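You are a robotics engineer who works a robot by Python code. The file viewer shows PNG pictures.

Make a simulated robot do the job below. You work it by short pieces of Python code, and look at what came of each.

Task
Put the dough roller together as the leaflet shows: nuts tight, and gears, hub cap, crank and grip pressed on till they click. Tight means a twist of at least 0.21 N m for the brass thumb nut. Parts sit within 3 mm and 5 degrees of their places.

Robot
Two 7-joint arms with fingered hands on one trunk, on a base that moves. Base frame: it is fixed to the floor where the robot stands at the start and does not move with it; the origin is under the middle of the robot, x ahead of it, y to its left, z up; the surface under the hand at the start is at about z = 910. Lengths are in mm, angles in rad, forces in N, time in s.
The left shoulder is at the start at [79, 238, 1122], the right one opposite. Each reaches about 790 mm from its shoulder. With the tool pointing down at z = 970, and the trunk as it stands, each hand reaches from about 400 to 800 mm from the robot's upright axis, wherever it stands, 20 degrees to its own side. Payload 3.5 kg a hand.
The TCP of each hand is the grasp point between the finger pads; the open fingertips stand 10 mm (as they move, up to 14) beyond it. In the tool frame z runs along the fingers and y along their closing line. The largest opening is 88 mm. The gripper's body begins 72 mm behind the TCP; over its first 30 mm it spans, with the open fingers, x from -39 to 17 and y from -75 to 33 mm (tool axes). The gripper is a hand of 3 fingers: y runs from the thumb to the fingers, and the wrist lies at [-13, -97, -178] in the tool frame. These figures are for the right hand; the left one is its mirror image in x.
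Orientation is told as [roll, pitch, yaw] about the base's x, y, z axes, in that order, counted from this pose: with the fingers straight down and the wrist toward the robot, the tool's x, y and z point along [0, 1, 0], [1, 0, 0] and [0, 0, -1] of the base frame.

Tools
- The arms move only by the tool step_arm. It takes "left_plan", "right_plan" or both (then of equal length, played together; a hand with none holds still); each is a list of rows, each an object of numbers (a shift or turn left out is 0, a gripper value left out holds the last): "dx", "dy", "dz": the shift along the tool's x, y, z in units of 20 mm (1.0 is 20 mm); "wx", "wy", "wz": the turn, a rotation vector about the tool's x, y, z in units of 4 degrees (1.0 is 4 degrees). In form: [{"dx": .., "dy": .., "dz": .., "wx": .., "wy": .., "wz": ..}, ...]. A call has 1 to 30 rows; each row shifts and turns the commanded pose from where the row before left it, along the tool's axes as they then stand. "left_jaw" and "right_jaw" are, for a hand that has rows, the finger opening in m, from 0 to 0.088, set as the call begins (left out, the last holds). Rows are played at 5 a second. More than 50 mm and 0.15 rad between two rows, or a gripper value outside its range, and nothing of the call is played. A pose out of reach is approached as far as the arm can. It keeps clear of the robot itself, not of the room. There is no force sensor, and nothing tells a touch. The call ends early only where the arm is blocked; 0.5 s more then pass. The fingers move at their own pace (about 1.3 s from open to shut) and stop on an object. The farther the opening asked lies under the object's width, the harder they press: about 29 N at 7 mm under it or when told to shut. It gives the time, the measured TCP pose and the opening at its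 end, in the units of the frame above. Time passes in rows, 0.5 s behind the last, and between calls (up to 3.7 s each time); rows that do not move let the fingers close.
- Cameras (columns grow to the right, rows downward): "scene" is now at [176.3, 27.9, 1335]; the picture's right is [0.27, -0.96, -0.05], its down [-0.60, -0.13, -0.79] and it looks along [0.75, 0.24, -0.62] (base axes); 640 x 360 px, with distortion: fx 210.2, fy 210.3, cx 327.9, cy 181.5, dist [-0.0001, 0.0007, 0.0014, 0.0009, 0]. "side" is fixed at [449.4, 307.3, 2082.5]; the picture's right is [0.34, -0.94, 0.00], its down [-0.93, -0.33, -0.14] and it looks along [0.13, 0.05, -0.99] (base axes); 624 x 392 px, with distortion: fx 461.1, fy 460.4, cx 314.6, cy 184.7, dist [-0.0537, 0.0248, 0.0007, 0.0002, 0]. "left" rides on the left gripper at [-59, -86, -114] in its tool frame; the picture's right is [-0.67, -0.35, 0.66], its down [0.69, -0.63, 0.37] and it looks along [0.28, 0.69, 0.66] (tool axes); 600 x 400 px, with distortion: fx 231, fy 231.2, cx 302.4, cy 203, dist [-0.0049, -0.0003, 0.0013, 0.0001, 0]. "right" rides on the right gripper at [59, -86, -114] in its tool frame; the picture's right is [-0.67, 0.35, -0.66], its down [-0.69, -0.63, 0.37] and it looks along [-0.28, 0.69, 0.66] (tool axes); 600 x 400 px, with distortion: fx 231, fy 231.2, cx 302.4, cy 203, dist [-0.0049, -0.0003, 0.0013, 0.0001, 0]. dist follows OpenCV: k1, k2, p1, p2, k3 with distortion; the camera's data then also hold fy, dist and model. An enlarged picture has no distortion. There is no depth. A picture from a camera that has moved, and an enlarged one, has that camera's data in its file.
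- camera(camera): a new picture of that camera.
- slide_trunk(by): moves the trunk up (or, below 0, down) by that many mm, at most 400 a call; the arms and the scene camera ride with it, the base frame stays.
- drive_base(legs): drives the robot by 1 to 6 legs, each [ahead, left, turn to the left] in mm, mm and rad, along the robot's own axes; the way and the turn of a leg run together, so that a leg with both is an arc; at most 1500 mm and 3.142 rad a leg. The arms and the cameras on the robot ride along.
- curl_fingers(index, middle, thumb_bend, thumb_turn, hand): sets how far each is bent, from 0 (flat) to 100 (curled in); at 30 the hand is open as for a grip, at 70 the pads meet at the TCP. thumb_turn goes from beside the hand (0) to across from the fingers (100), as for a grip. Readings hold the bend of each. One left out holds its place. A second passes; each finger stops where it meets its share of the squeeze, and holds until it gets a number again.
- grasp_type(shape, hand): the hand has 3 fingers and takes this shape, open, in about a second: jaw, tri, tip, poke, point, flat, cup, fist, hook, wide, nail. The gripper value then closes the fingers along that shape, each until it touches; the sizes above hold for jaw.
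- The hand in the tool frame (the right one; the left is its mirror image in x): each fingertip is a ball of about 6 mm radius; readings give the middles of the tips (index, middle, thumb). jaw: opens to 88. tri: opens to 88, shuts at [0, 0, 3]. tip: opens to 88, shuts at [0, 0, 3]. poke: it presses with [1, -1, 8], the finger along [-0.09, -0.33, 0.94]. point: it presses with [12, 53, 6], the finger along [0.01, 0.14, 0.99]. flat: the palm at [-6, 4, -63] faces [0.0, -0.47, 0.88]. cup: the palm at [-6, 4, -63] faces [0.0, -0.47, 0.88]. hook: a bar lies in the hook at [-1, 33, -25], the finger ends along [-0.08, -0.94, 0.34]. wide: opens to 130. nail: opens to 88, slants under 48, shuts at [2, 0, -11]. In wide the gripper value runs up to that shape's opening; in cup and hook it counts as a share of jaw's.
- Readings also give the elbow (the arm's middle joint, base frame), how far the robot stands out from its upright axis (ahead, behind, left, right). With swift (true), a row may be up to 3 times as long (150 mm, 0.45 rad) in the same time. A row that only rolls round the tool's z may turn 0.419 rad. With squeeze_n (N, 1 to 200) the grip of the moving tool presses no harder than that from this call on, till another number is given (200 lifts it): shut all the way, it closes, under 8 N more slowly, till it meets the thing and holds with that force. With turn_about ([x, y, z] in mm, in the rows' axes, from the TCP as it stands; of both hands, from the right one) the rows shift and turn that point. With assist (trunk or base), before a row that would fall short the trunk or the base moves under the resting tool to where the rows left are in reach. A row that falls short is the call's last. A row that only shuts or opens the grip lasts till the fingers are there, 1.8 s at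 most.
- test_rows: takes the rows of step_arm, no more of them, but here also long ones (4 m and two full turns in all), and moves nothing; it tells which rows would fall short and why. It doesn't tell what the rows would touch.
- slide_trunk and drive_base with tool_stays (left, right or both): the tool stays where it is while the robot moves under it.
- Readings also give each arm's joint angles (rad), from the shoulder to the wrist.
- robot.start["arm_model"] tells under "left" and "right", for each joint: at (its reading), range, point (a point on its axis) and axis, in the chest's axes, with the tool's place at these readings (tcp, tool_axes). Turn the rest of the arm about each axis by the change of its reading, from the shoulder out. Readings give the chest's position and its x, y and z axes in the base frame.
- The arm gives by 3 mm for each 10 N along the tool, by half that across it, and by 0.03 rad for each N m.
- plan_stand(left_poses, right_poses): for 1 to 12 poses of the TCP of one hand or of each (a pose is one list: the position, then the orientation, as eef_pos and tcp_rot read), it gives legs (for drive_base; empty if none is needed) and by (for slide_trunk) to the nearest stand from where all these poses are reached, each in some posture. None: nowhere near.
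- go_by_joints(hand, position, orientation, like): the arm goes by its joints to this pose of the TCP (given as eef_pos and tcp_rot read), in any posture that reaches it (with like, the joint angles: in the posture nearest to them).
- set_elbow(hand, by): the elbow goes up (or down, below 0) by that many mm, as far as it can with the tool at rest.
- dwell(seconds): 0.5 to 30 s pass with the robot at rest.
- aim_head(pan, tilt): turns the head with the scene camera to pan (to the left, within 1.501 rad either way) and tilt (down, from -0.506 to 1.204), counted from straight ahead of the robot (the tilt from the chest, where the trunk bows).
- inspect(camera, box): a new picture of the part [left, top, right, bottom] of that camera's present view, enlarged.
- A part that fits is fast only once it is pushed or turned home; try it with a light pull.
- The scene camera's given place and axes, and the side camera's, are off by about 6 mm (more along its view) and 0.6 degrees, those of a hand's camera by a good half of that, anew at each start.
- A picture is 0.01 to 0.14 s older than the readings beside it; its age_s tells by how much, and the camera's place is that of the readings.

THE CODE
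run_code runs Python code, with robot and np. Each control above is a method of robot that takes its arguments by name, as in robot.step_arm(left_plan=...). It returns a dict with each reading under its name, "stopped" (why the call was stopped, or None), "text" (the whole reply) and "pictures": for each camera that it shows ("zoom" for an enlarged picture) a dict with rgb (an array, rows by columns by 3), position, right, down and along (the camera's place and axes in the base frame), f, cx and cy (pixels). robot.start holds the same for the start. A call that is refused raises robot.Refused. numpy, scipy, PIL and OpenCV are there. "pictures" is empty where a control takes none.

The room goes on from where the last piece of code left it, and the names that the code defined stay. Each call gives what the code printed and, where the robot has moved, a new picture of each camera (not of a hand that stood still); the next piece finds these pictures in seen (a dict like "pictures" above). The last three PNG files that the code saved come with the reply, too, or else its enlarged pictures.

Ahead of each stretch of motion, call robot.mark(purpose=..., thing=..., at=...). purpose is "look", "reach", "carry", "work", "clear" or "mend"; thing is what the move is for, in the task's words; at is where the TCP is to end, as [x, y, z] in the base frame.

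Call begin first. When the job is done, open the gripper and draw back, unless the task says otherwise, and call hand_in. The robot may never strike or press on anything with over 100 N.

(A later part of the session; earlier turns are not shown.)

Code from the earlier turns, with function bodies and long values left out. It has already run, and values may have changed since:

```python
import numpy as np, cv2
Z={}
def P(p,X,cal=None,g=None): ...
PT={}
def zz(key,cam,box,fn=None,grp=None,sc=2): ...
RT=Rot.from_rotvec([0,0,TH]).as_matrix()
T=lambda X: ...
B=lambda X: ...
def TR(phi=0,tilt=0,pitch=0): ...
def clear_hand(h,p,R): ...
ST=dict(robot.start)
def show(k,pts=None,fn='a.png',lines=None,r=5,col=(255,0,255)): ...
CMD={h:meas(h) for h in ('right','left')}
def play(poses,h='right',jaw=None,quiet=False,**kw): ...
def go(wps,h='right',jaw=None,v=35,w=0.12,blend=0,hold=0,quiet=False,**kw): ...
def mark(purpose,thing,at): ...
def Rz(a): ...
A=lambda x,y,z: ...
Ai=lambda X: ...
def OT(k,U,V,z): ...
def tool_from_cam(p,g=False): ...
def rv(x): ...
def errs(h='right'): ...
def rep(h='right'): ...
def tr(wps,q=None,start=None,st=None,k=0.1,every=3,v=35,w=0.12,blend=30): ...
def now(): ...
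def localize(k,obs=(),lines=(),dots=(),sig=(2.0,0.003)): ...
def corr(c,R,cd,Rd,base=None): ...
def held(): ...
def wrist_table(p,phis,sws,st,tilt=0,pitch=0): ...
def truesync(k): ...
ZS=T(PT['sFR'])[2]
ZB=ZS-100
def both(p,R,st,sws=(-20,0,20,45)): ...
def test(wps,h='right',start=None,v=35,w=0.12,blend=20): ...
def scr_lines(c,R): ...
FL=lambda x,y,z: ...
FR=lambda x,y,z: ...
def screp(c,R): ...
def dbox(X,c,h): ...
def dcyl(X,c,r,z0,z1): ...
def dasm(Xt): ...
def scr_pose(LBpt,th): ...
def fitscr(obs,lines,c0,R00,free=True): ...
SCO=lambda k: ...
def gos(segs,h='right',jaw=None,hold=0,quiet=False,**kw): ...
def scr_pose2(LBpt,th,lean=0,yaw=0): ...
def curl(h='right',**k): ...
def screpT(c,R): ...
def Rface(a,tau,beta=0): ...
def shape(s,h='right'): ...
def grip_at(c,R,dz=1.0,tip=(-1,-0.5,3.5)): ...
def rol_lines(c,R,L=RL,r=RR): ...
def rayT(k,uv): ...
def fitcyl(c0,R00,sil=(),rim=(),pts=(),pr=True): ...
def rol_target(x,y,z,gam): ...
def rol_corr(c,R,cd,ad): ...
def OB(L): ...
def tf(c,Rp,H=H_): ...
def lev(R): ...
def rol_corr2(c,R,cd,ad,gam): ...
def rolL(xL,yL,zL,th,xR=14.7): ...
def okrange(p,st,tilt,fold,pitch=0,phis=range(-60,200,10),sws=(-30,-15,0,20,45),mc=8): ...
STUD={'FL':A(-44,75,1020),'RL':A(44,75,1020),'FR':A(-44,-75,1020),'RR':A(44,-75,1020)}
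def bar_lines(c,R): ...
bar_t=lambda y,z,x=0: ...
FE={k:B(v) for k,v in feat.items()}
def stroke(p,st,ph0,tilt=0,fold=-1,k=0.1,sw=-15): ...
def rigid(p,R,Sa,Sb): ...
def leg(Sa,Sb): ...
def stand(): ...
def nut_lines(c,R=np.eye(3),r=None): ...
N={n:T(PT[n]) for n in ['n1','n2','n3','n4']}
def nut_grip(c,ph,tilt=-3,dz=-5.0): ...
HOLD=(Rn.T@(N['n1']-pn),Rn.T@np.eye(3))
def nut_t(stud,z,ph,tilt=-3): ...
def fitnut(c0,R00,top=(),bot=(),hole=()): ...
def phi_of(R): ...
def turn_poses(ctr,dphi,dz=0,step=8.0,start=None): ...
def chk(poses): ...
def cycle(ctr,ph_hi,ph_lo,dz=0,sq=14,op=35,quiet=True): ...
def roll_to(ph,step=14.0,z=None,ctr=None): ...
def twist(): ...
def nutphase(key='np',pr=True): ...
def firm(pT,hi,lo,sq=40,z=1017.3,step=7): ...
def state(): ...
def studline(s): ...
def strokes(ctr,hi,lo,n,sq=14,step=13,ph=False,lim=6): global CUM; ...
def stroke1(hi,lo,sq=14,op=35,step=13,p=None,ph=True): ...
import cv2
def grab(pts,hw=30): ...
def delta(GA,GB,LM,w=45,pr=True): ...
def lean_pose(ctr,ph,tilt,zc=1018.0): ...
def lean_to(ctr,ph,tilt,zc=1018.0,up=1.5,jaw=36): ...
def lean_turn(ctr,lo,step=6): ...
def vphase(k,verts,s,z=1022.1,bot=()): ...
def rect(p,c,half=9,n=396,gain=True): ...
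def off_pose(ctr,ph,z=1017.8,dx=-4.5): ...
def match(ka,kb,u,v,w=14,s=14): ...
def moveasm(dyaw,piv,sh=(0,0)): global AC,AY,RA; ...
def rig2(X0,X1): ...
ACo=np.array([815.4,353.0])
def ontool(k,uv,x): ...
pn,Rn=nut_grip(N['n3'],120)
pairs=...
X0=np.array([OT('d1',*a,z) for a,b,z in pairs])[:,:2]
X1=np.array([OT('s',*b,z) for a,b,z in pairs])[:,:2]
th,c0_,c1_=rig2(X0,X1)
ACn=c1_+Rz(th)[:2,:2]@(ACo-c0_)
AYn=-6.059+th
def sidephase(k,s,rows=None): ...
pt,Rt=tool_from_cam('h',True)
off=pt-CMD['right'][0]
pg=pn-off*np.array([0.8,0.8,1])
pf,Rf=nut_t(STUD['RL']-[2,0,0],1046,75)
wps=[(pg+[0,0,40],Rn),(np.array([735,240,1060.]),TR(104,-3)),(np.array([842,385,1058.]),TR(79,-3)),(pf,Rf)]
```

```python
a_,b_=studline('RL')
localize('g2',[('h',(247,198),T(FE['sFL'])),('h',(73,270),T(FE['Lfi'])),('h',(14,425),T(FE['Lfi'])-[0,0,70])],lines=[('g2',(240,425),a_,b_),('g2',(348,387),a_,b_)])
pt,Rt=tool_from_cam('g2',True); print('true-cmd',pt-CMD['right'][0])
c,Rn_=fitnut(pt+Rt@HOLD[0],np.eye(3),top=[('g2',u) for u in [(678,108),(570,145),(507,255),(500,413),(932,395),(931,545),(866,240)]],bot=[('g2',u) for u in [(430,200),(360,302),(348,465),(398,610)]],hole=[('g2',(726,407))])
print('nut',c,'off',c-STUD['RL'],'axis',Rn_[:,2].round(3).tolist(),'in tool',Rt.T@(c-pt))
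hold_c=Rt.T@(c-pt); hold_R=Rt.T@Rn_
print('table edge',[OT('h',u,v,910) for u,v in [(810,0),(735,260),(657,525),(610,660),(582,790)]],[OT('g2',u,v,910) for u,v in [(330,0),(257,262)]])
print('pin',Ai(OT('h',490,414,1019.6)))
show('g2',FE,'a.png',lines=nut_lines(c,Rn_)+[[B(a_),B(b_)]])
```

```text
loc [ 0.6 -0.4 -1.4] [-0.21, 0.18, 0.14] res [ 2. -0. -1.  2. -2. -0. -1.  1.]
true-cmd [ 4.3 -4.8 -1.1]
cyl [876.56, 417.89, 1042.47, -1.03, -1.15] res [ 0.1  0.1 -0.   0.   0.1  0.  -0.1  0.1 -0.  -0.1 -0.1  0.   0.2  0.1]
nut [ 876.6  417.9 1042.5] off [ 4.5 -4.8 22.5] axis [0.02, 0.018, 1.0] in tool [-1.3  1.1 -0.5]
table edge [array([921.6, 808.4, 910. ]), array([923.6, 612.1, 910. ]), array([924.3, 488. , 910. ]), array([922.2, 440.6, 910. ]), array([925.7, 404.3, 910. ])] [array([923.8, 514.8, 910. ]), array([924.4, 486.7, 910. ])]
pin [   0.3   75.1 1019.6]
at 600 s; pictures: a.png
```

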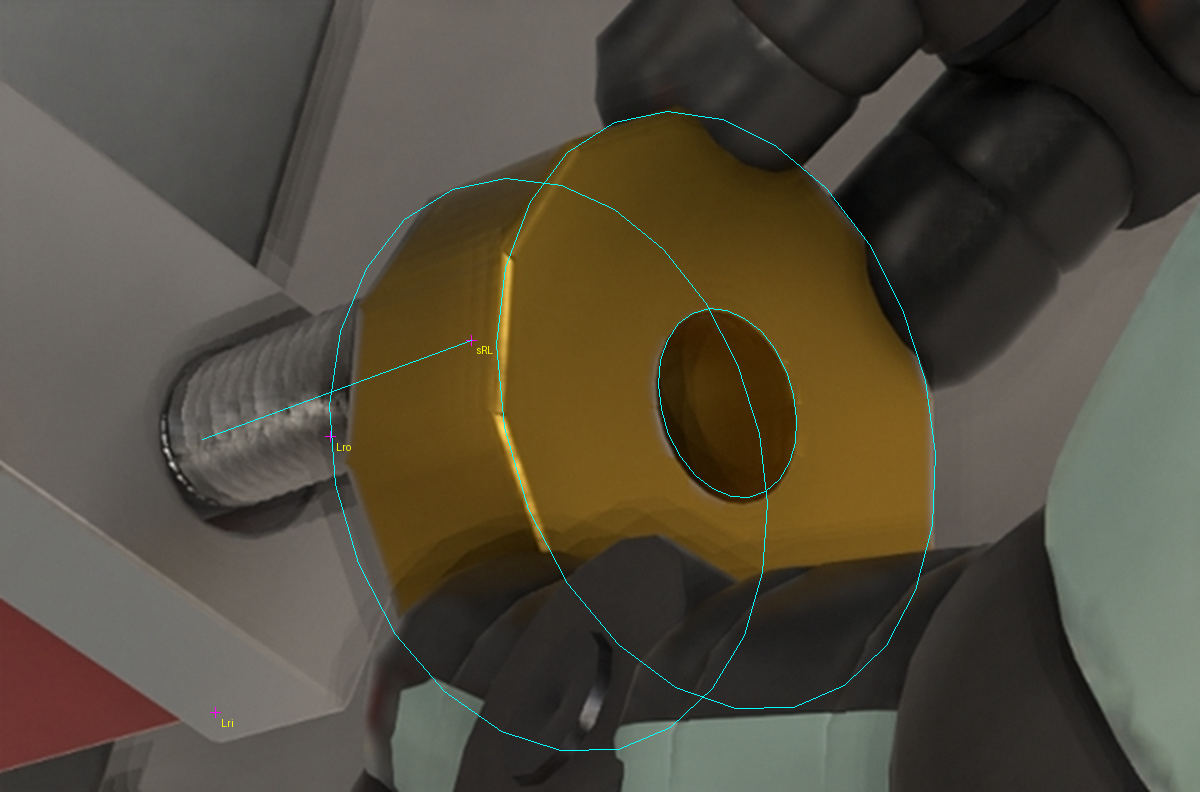

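```python
pk,Rk=corr(c,Rn_,c+[-2.2,1.8,0],np.eye(3))
go([(pk,Rk)],v=1.2,w=0.02,hold=3)
zz('g2','right',[250,215,325,270]); show('g2',FE,'a.png')
zz('h','right',[100,100,400,300]); show('h',FE,'b.png'); print(ST['right_fingertips'])
```

```text
t=601.6 right cmd [ 868.6  423.8 1042.9] err [ 2.6 -1.9  1.3] [0.2, -0.03, -0.73] eeferr [ 0.8 -2.1  0.7] w 21.7 elb [ 609.  151. 1216.] q [1.76, 1.46, -1.66, 0.99, 2.57, -1.14, -0.38] 
[[5.5, 16.6, 2.7], [-8.6, 16.7, 2.9], [0.6, -17.4, 1.4]]
at 602 s; pictures: scene, right, side, a.png, b.png
```

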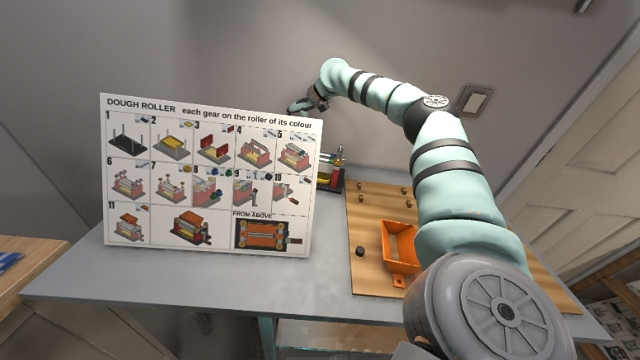

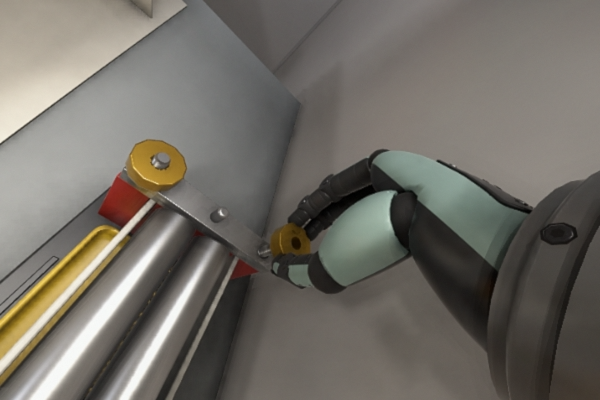

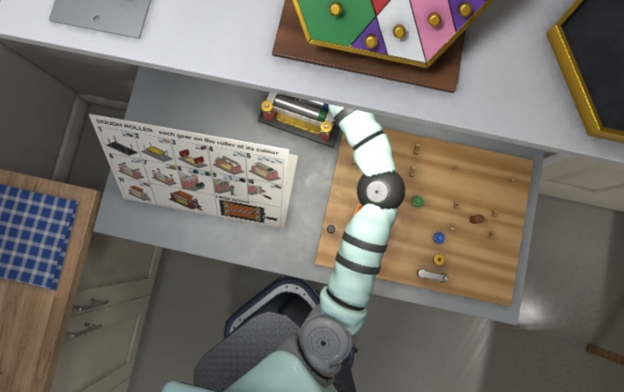

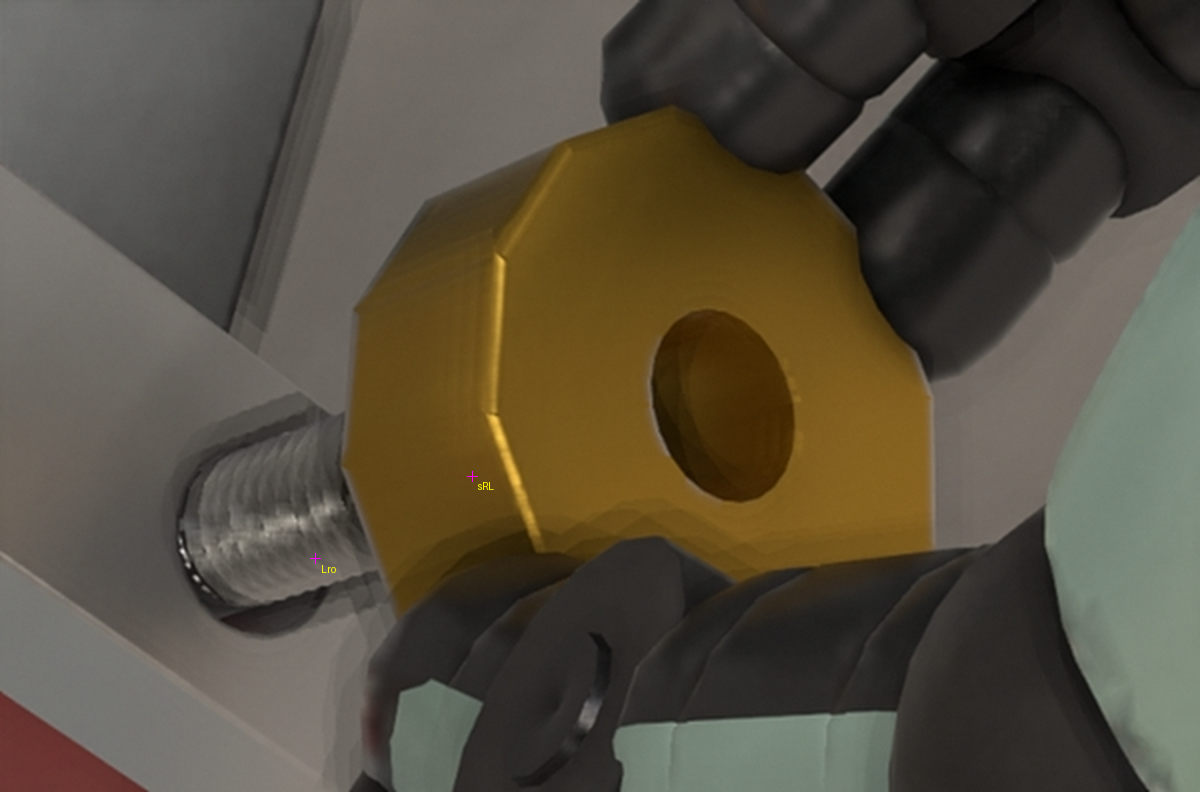

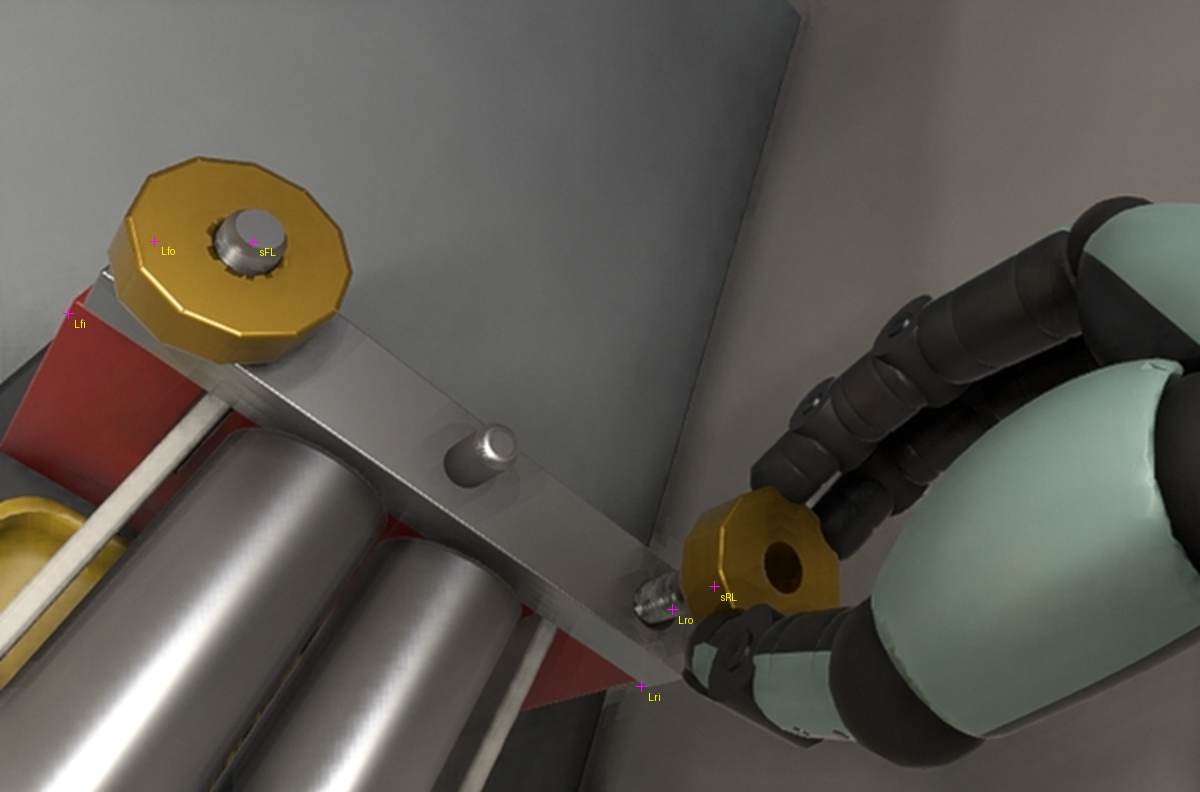

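```python
localize('g2',[('h',(257,227),T(FE['sFL'])),('h',(75,298),T(FE['Lfi'])),('h',(0,447),T(FE['Lfi'])-[0,0,70]),('h',(497,442),A(0.3,75.1,1019.6))],lines=[('g2',(260,527),a_,b_),('g2',(358,492),a_,b_)])
pt,Rt=tool_from_cam('g2',True); print('true-cmd',pt-CMD['right'][0])
c,Rn_=fitnut(pt+Rt@hold_c,np.eye(3),top=[('g2',u) for u in [(673,106),(565,145),(500,255),(493,413),(931,395),(934,545),(858,232)]],bot=[('g2',u) for u in [(426,202),(356,308),(343,467),(397,612)]],hole=[('g2',(723,405))])
print('nut',c,'off',c-STUD['RL'],'axis',Rn_[:,2].round(3).tolist(),'in tool',Rt.T@(c-pt))
show('g2',FE,'a.png',lines=nut_lines(c,Rn_)+[[B(a_),B(b_+[0,0,15])]])
```

```text
loc [ 1.  -0.6 -1.8] [-0.27, 0.07, 0.26] res [ 3. -0. -2.  1. -1.  2.  0.  1.  1. -0.]
true-cmd [ 3.2 -2.6 -0.9]
cyl [872.96, 421.69, 1042.87, -0.49, 1.0] res [ 0.1  0.  -0.   0.1  0.   0.1 -0.1  0.1 -0.1 -0.  -0.1  0.   0.2  0.1]
nut [ 873.   421.7 1042.9] off [ 0.9 -1.  22.9] axis [-0.017, 0.009, 1.0] in tool [-1.   0.9 -0.7]
at 602 s; pictures: a.png
```

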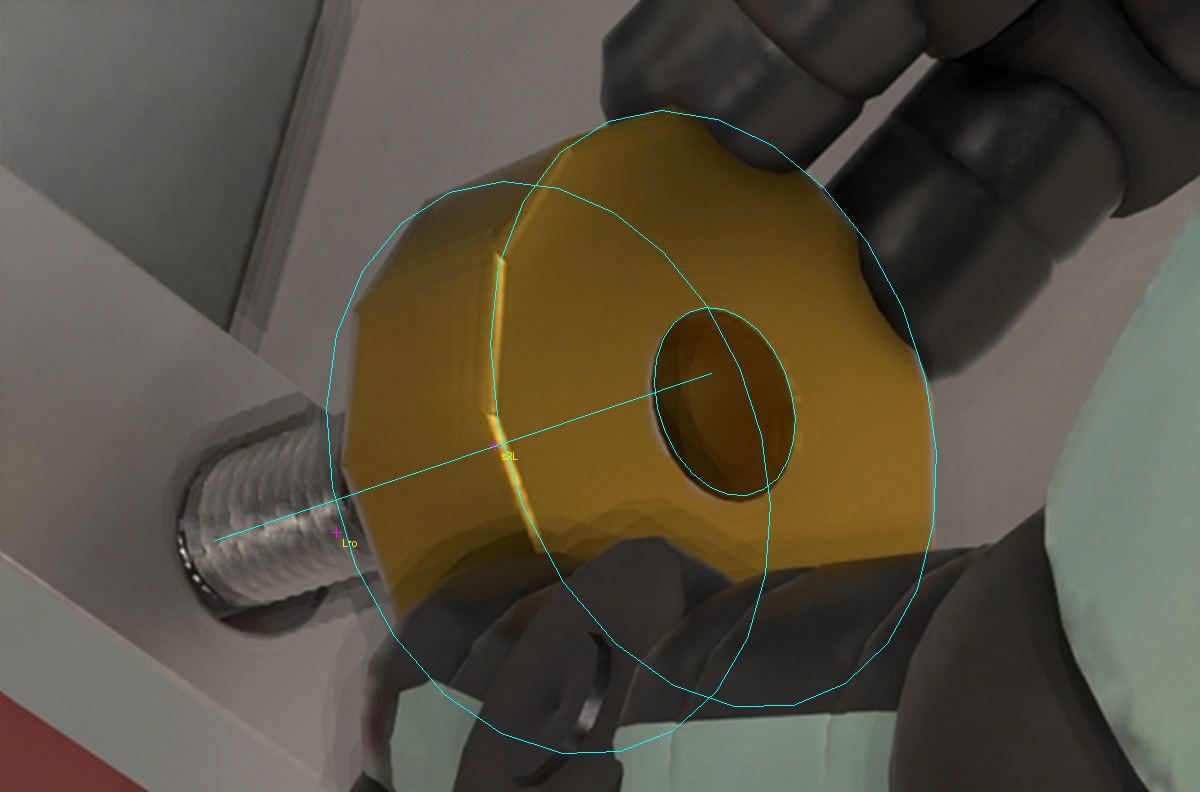

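```python
hold_c=Rt.T@(c-pt); hold_R=Rt.T@Rn_
pk,Rk=CMD['right']; p1=pk+[-0.3,0.3,-1.5]
go([(p1,Rk),(p1+[0,0,-8],Rk)],v=3)
print(ST['right_fingertips'])
zz('g2','right',[250,215,325,270]); pt,Rt=tool_from_cam('g2',True); c=pt+Rt@hold_c; print(c,c-STUD['RL']); show('g2',FE,'a.png',lines=nut_lines(c,Rt@hold_R))
```

```text
t=602.9 right cmd [ 868.3  424.1 1033.4] err [ 1.4 -3.4  5.1] [0.42, -0.29, -0.84] eeferr [-0.4 -2.3  6.1] w 22.3 elb [ 612.  148. 1211.] q [1.75, 1.47, -1.66, 1.0, 2.57, -1.12, -0.39] 
[[5.1, 16.0, 2.1], [-8.6, 16.7, 2.9], [-0.9, -17.6, 3.0]]
[ 870.9  421.2 1039.3] [-1.2 -1.5 19.3]
at 603 s; pictures: scene, right, side, a.png
```

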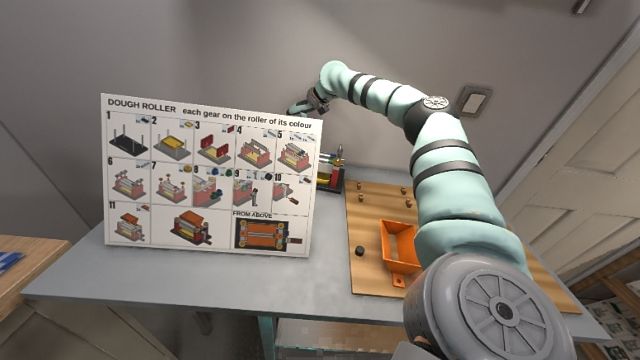

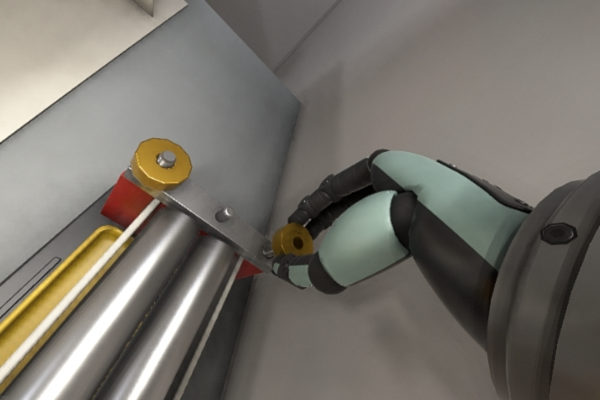

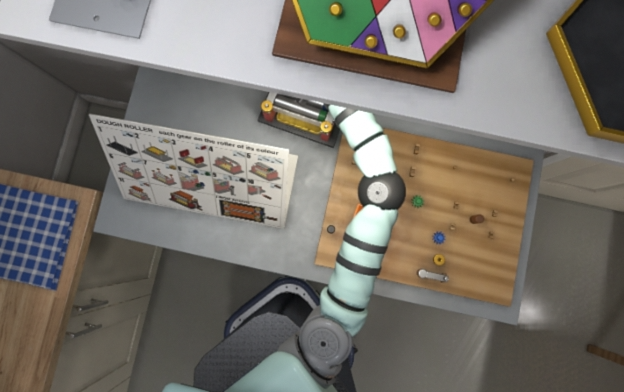

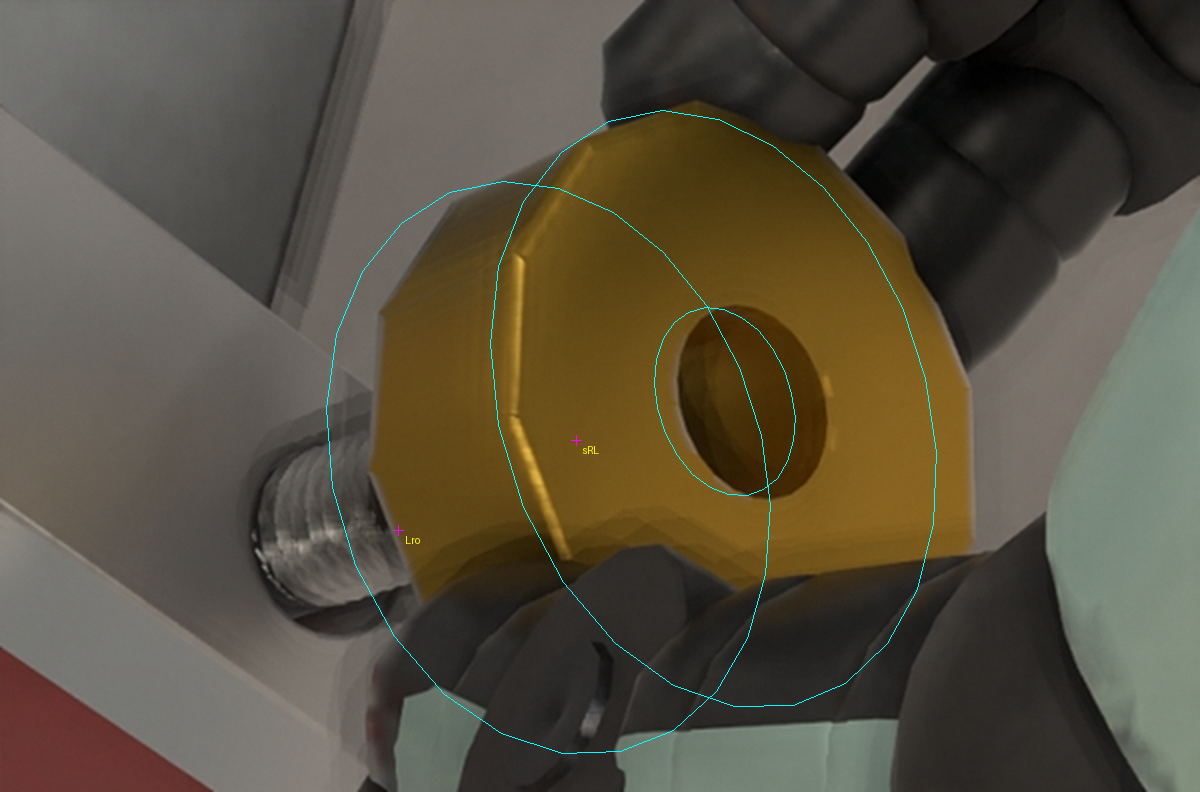

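```python
zz('h','right',[100,100,400,300]); show('h',FE,'b.png')
zz('h3','right',[135,130,240,225]); show('h3',FE,'a.png')
```

```text
at 603 s; pictures: b.png, a.png
```

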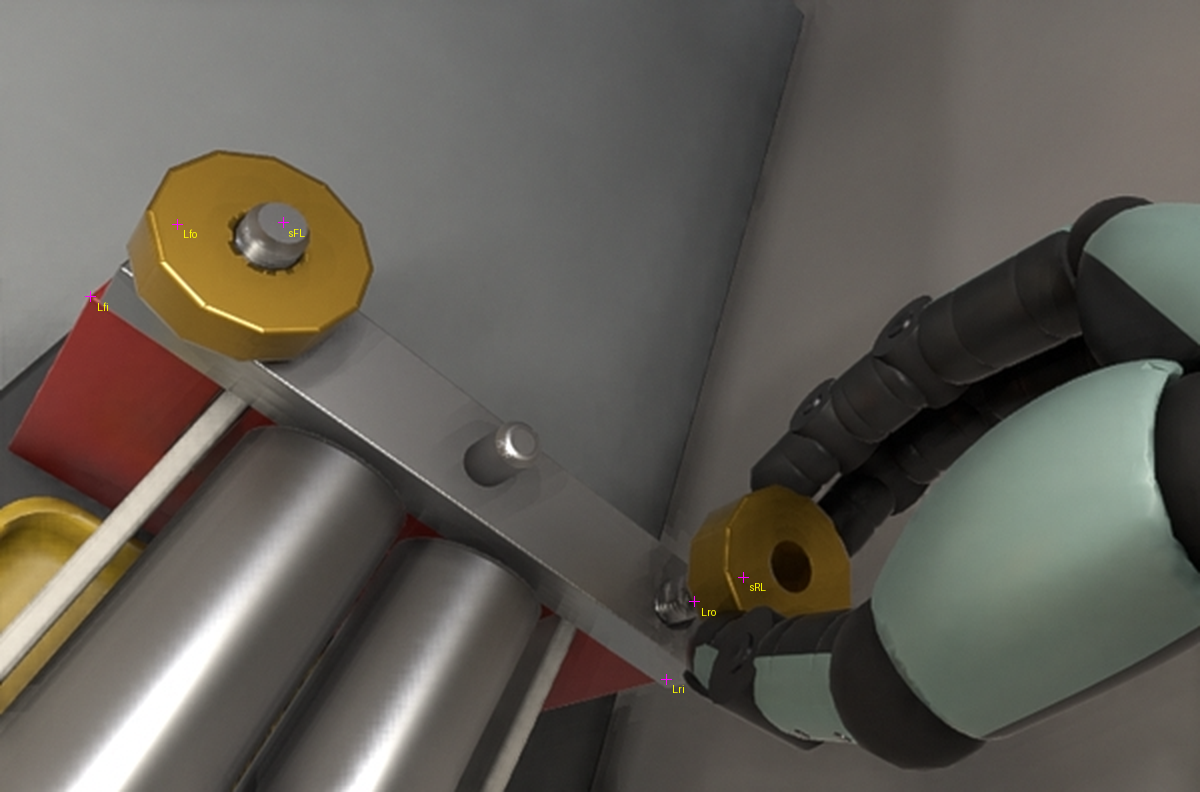

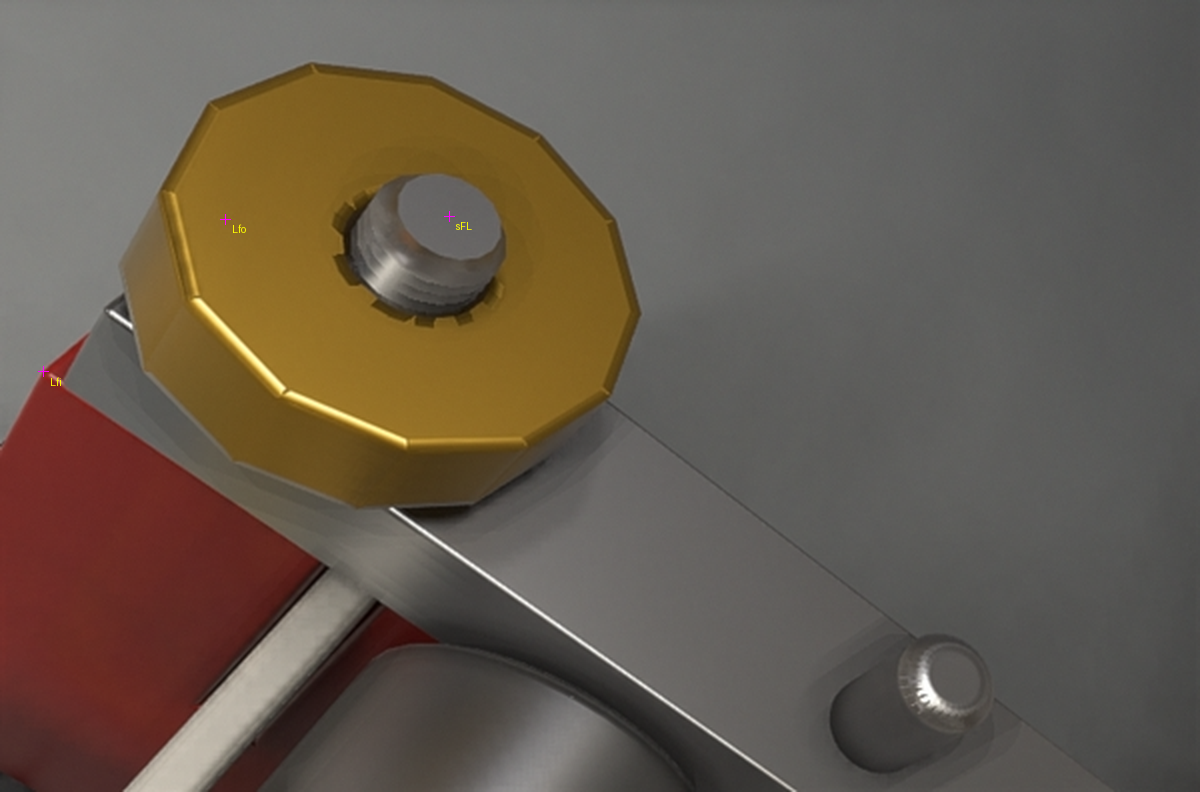

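```python
localize('g2',[('h3',(450,216),T(FE['sFL'])),('h3',(47,372),T(FE['Lfi'])),('h',(10,449),T(FE['Lfi'])-[0,0,70]),('h3',(950,673),A(0.3,75.1,1019.6))],lines=[('g2',(330,525),a_,b_),('g2',(385,506),a_,b_)])
pt,Rt=tool_from_cam('g2',True); print('true-cmd',pt-CMD['right'][0])
c,Rn_=fitnut(pt+Rt@hold_c+[0,0,2],np.eye(3),top=[('g2',u) for u in [(698,100),(587,142),(519,256),(514,416),(972,388),(975,545),(908,242),(820,147)]],bot=[('g2',u) for u in [(451,204),(382,315),(371,471),(421,600)]],hole=[('g2',(752,402))])
print('nut',c,'off',c-STUD['RL'],'axis',Rn_[:,2].round(3).tolist(),'in tool',Rt.T@(c-pt),'bottom off',c-12.5*Rn_[:,2]-STUD['RL'])
th_=np.linspace(0,2*np.pi,25)
show('g2',FE,'a.png',lines=nut_lines(c,Rn_)+[[B(a_),B(b_+[0,0,15])]]+[[B(np.r_[STUD['RL'][:2]+4*np.array([np.cos(t),np.sin(t)]),z]) for t in th_] for z in (1009.6,)])
```

```text
loc [0.3 0.2 0. ] [-0.12, 0.15, 0.03] res [ 1. -1. -0. -1. -0.  2. -0.  2.  1.  0.]
true-cmd [ 1.4 -3.3  4.7]
cyl [871.01, 421.04, 1040.82, 0.9, 4.1] res [ 0.1  0.  -0.   0.   0.   0.2 -0.1 -0.   0.2 -0.1 -0.  -0.2  0.   0.2  0.2]
nut [ 871.   421.  1040.8] off [-1.  -1.7 20.8] axis [-0.071, -0.016, 0.997] in tool [-1.3  0.7 -2.6] bottom off [-0.1 -1.5  8.4]
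at 603 s; pictures: a.png
```

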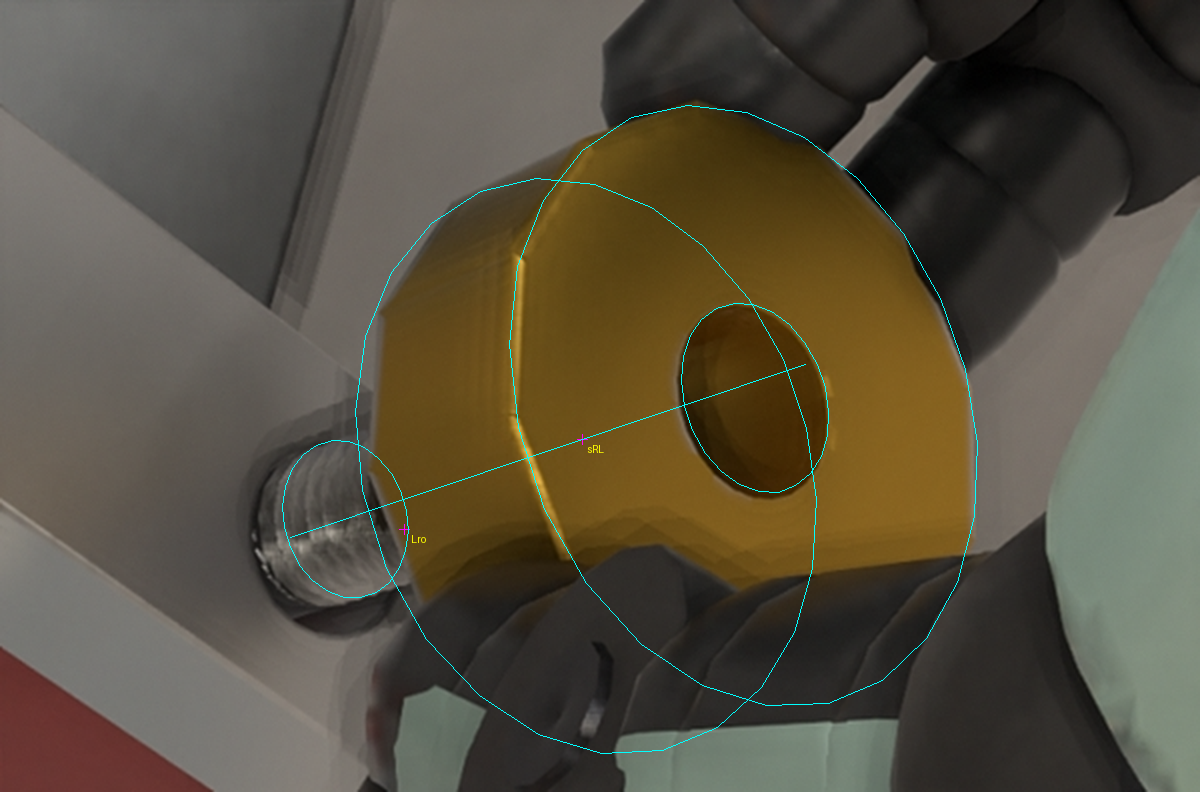

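```python
hold_c=Rt.T@(c-pt); hold_R=Rt.T@Rn_
cb=c-12.5*Rn_[:,2]; pk,Rk=CMD['right']; base=(pk+[0,0,5.2],Rk)
p1,R1_=corr(cb-off*0-np.array([1.4,-3.3,-0.5]),Rn_,cb-np.array([1.4,-3.3,-0.5])+[0.5,1.3,0.5],rv([0,0,0]),base=base)
print(p1,R1_[:,2],clear_hand('right',p1,R1_))
go([(p1,R1_)],v=3,w=0.04,quiet=True,hold=1)
zz('g2','right',[250,215,325,270]); show('g2',FE,'a.png'); zz('h3','right',[135,130,240,225]); show('h3',FE,'b.png'); rep()
```

```text
[ 869.5  425.5 1039.3] [-0. -0. -1.] 13.40493956408875
t=604.5 right cmd [ 869.5  425.5 1039.3] err [2.2 0.3 1.3] [0.19, -0.38, -0.53] eeferr [-0.1 -1.1  1.7] w 22.3 elb [ 612.  169. 1205.] q [1.72, 1.4, -1.59, 0.87, 2.62, -1.27, -0.36]
at 605 s; pictures: scene, right, side, a.png, b.png
```

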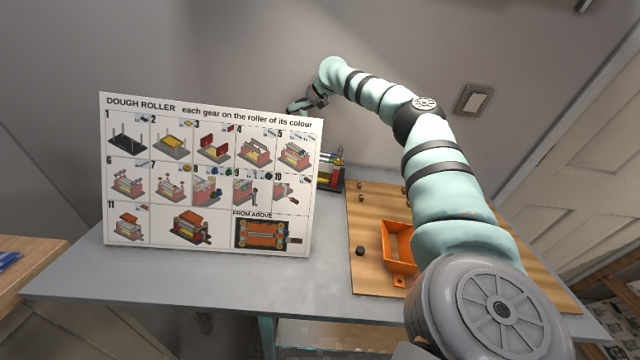

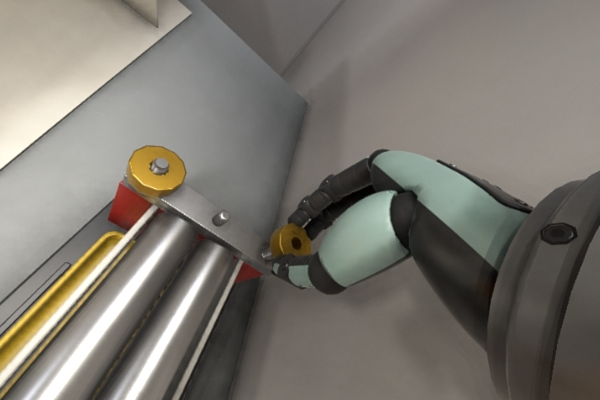

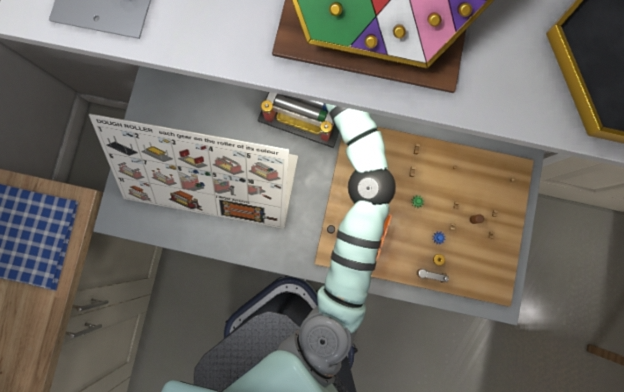

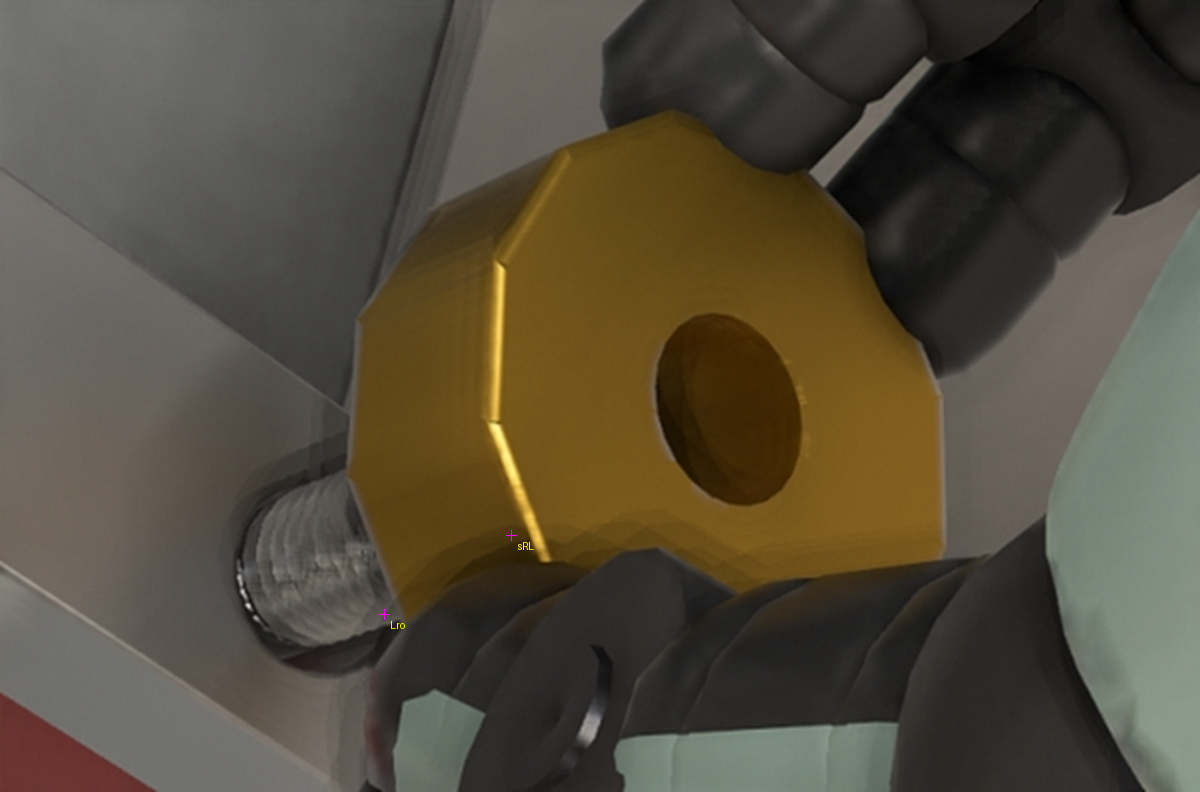

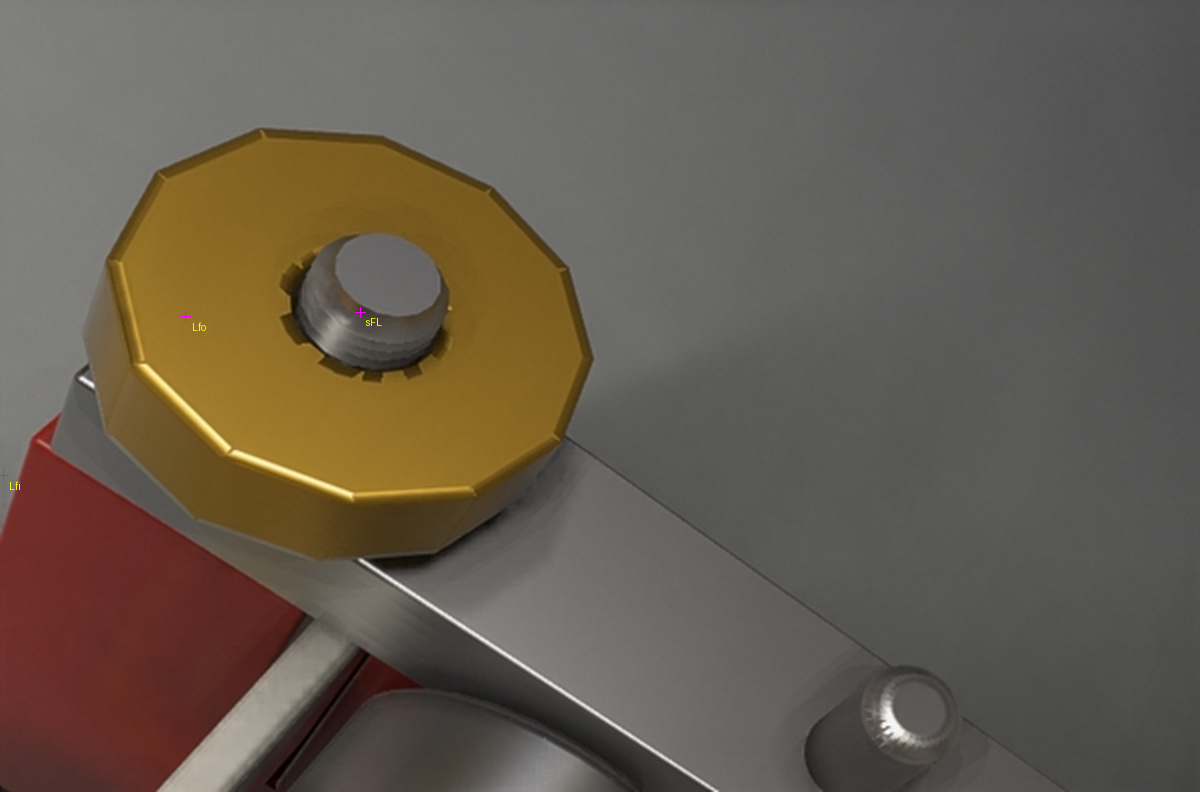

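```python
localize('g2',[('h3',(389,274),T(FE['sFL'])),('h3',(34,437),T(FE['Lfi'])),('h3',(920,706),A(0.3,75.1,1019.6))],lines=[('g2',(305,570),a_,b_),('g2',(368,548),a_,b_)])
pt,Rt=tool_from_cam('g2',True); print('true-cmd',pt-CMD['right'][0])
c,Rn_=fitnut(pt+Rt@hold_c-[0,0,1],np.eye(3),top=[('g2',u) for u in [(672,110),(565,150),(499,263),(494,422),(942,398),(945,553),(866,234)]],bot=[('g2',u) for u in [(429,213),(359,322),(348,477),(403,617)]],hole=[('g2',(729,409))])
print('nut',c,'off',c-STUD['RL'],'axis',Rn_[:,2].round(3).tolist(),'in tool',Rt.T@(c-pt),'bottom off',c-12.5*Rn_[:,2]-STUD['RL'])
show('g2',FE,'a.png',lines=nut_lines(c,Rn_)+[[B(a_),B(b_+[0,0,15])]]+[[B(np.r_[STUD['RL'][:2]+4*np.array([np.cos(t),np.sin(t)]),z]) for t in th_] for z in (1009.6,)])
```

```text
loc [-0.1 -1.9 -2.1] [-0.21, 0.14, -0.16] res [ 2. -2. -1.  1. -2.  1. -1.  1.]
true-cmd [ 2.  -2.2 -1.1]
cyl [872.73, 423.61, 1039.23, -1.52, -1.1] res [ 0.1  0.  -0.   0.   0.   0.1 -0.1  0.1 -0.1 -0.  -0.2  0.   0.2  0.1]
nut [ 872.7  423.6 1039.2] off [ 0.7  0.9 19.2] axis [0.019, 0.027, 0.999] in tool [-1.1  0.6 -1.1] bottom off [0.5 0.6 6.7]
at 605 s; pictures: a.png
```

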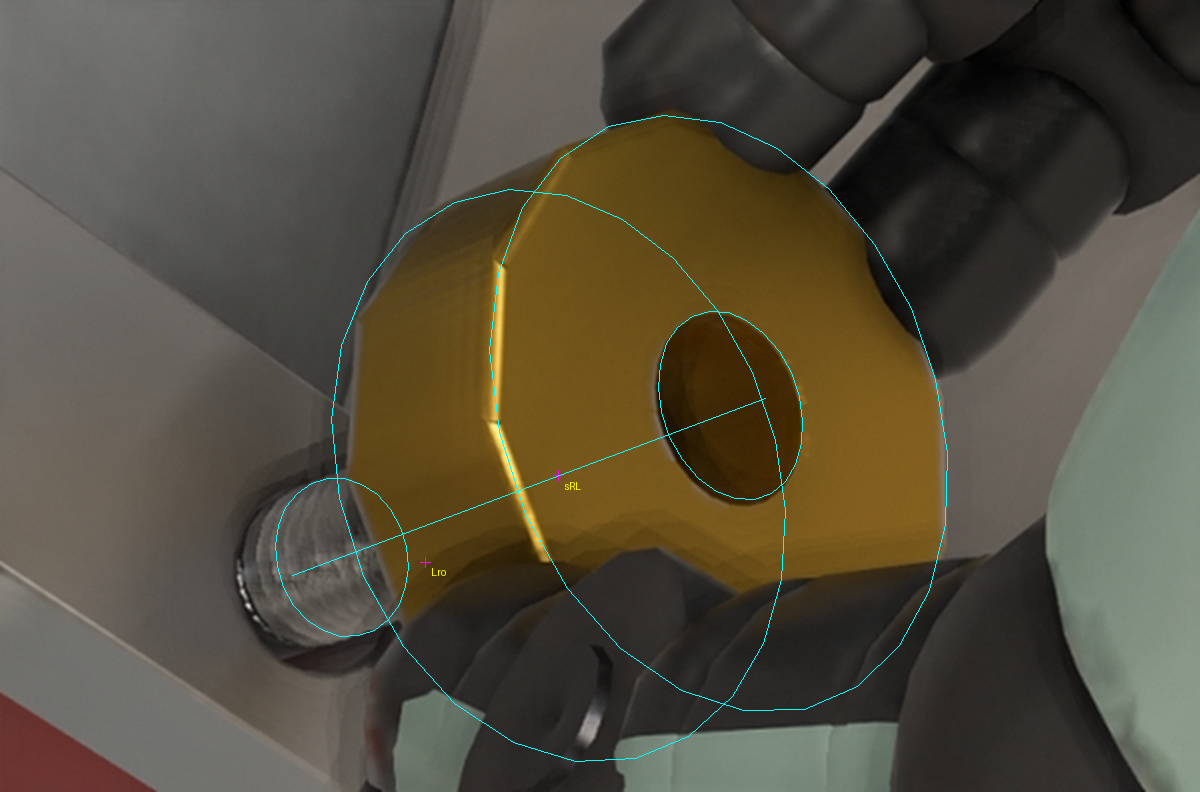

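```python
hold_c=Rt.T@(c-pt); hold_R=Rt.T@Rn_
pk,Rk=CMD['right']
go([(pk+[-0.2,-0.2,-6],Rk)],v=2.5)
zz('g2','right',[250,215,325,270]); pt,Rt=tool_from_cam('g2',True); c=pt+Rt@hold_c; print(c,c-STUD['RL']); show('g2',FE,'a.png',lines=nut_lines(c,Rt@hold_R))
```

```text
t=606.3 right cmd [ 869.3  425.3 1033.3] err [ 1.7 -2.8  1.9] [0.15, -0.5, -0.53] eeferr [ 0.1 -3.2  0.8] w 20.8 elb [ 617.  161. 1198.] q [1.64, 1.4, -1.47, 0.88, 2.56, -1.28, -0.33] 
[ 872.2  422.9 1036.2] [ 0.2  0.2 16.2]
at 606 s; pictures: scene, right, side, a.png
```

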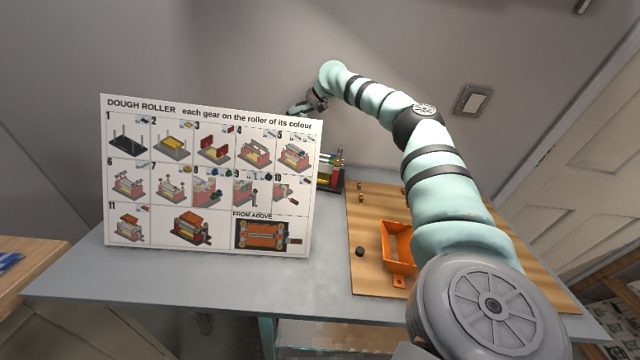

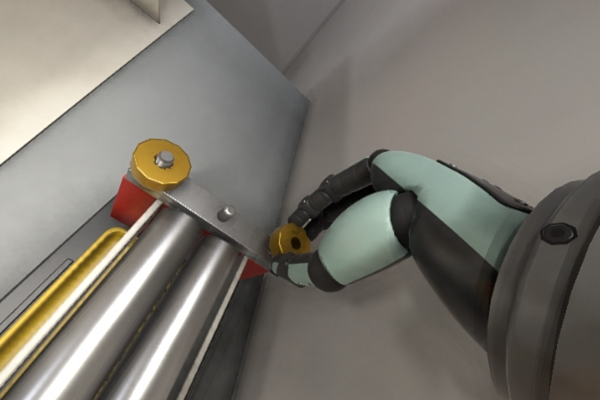

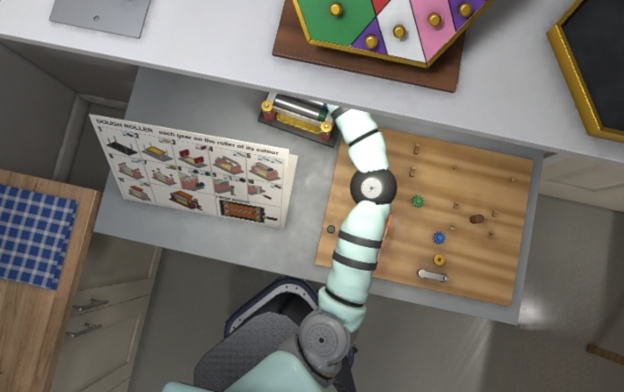

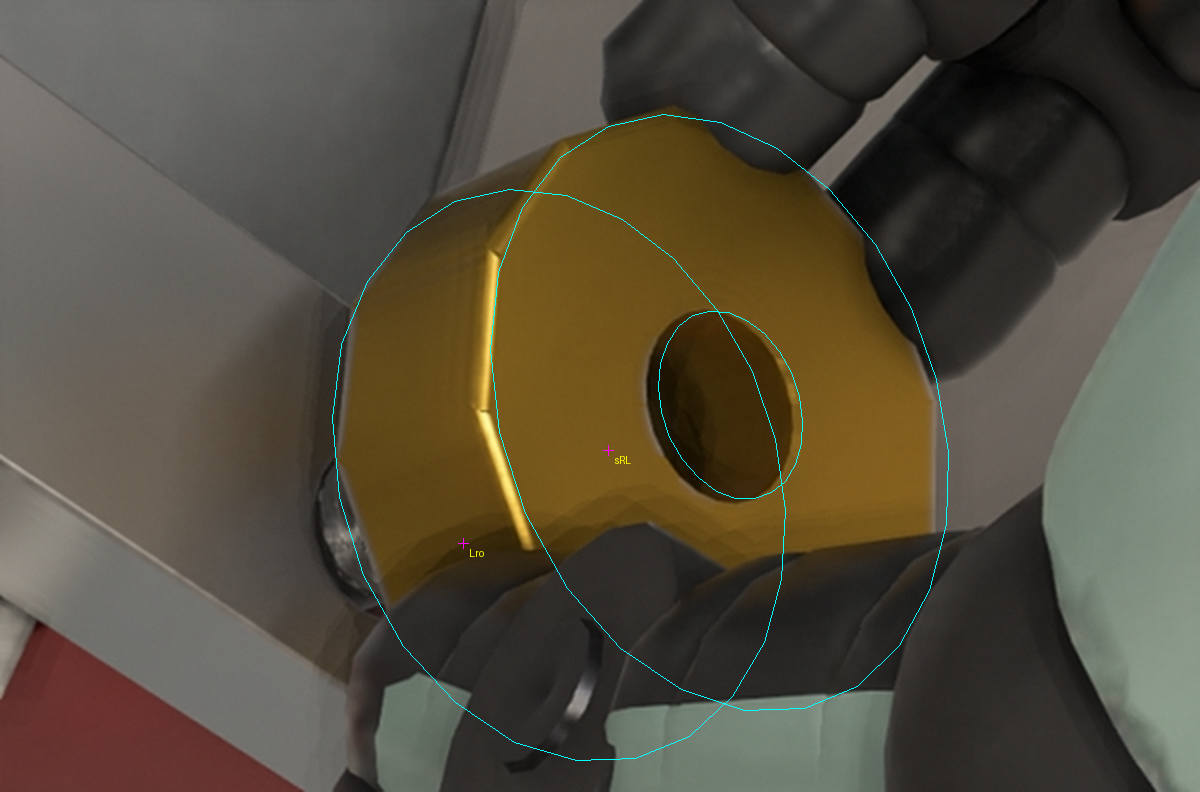

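```python
pk,Rk=CMD['right']
go([(pk+[0.0,0.0,-9.3],Rk)],v=3)
zz('g2','right',[250,215,325,270]); show('g2',FE,'a.png')
ctr=(CMD['right'][0]+CMD['right'][1]@np.array([-0.5,0.3,-1.5]))[:2]; print(ctr,ctr-STUD['RL'][:2])
ps=turn_poses(ctr,-30,dz=-1.2,step=8); chk(ps)
```

```text
t=607.6 right cmd [ 869.3  425.3 1024. ] err [ 1.5 -1.3  2.7] [0.19, -0.45, -0.53] eeferr [ 0.3 -1.   2.4] w 20.8 elb [ 618.  164. 1192.] q [1.62, 1.4, -1.46, 0.89, 2.55, -1.26, -0.34] 
[869.9 425.5] [-2.2  2.8]
every row is in reach | clr 9 e 0.0 [1.62, 1.48, -1.46, 1.18, 2.01, -1.08, 0.46]
at 608 s; pictures: scene, right, side, a.png
```

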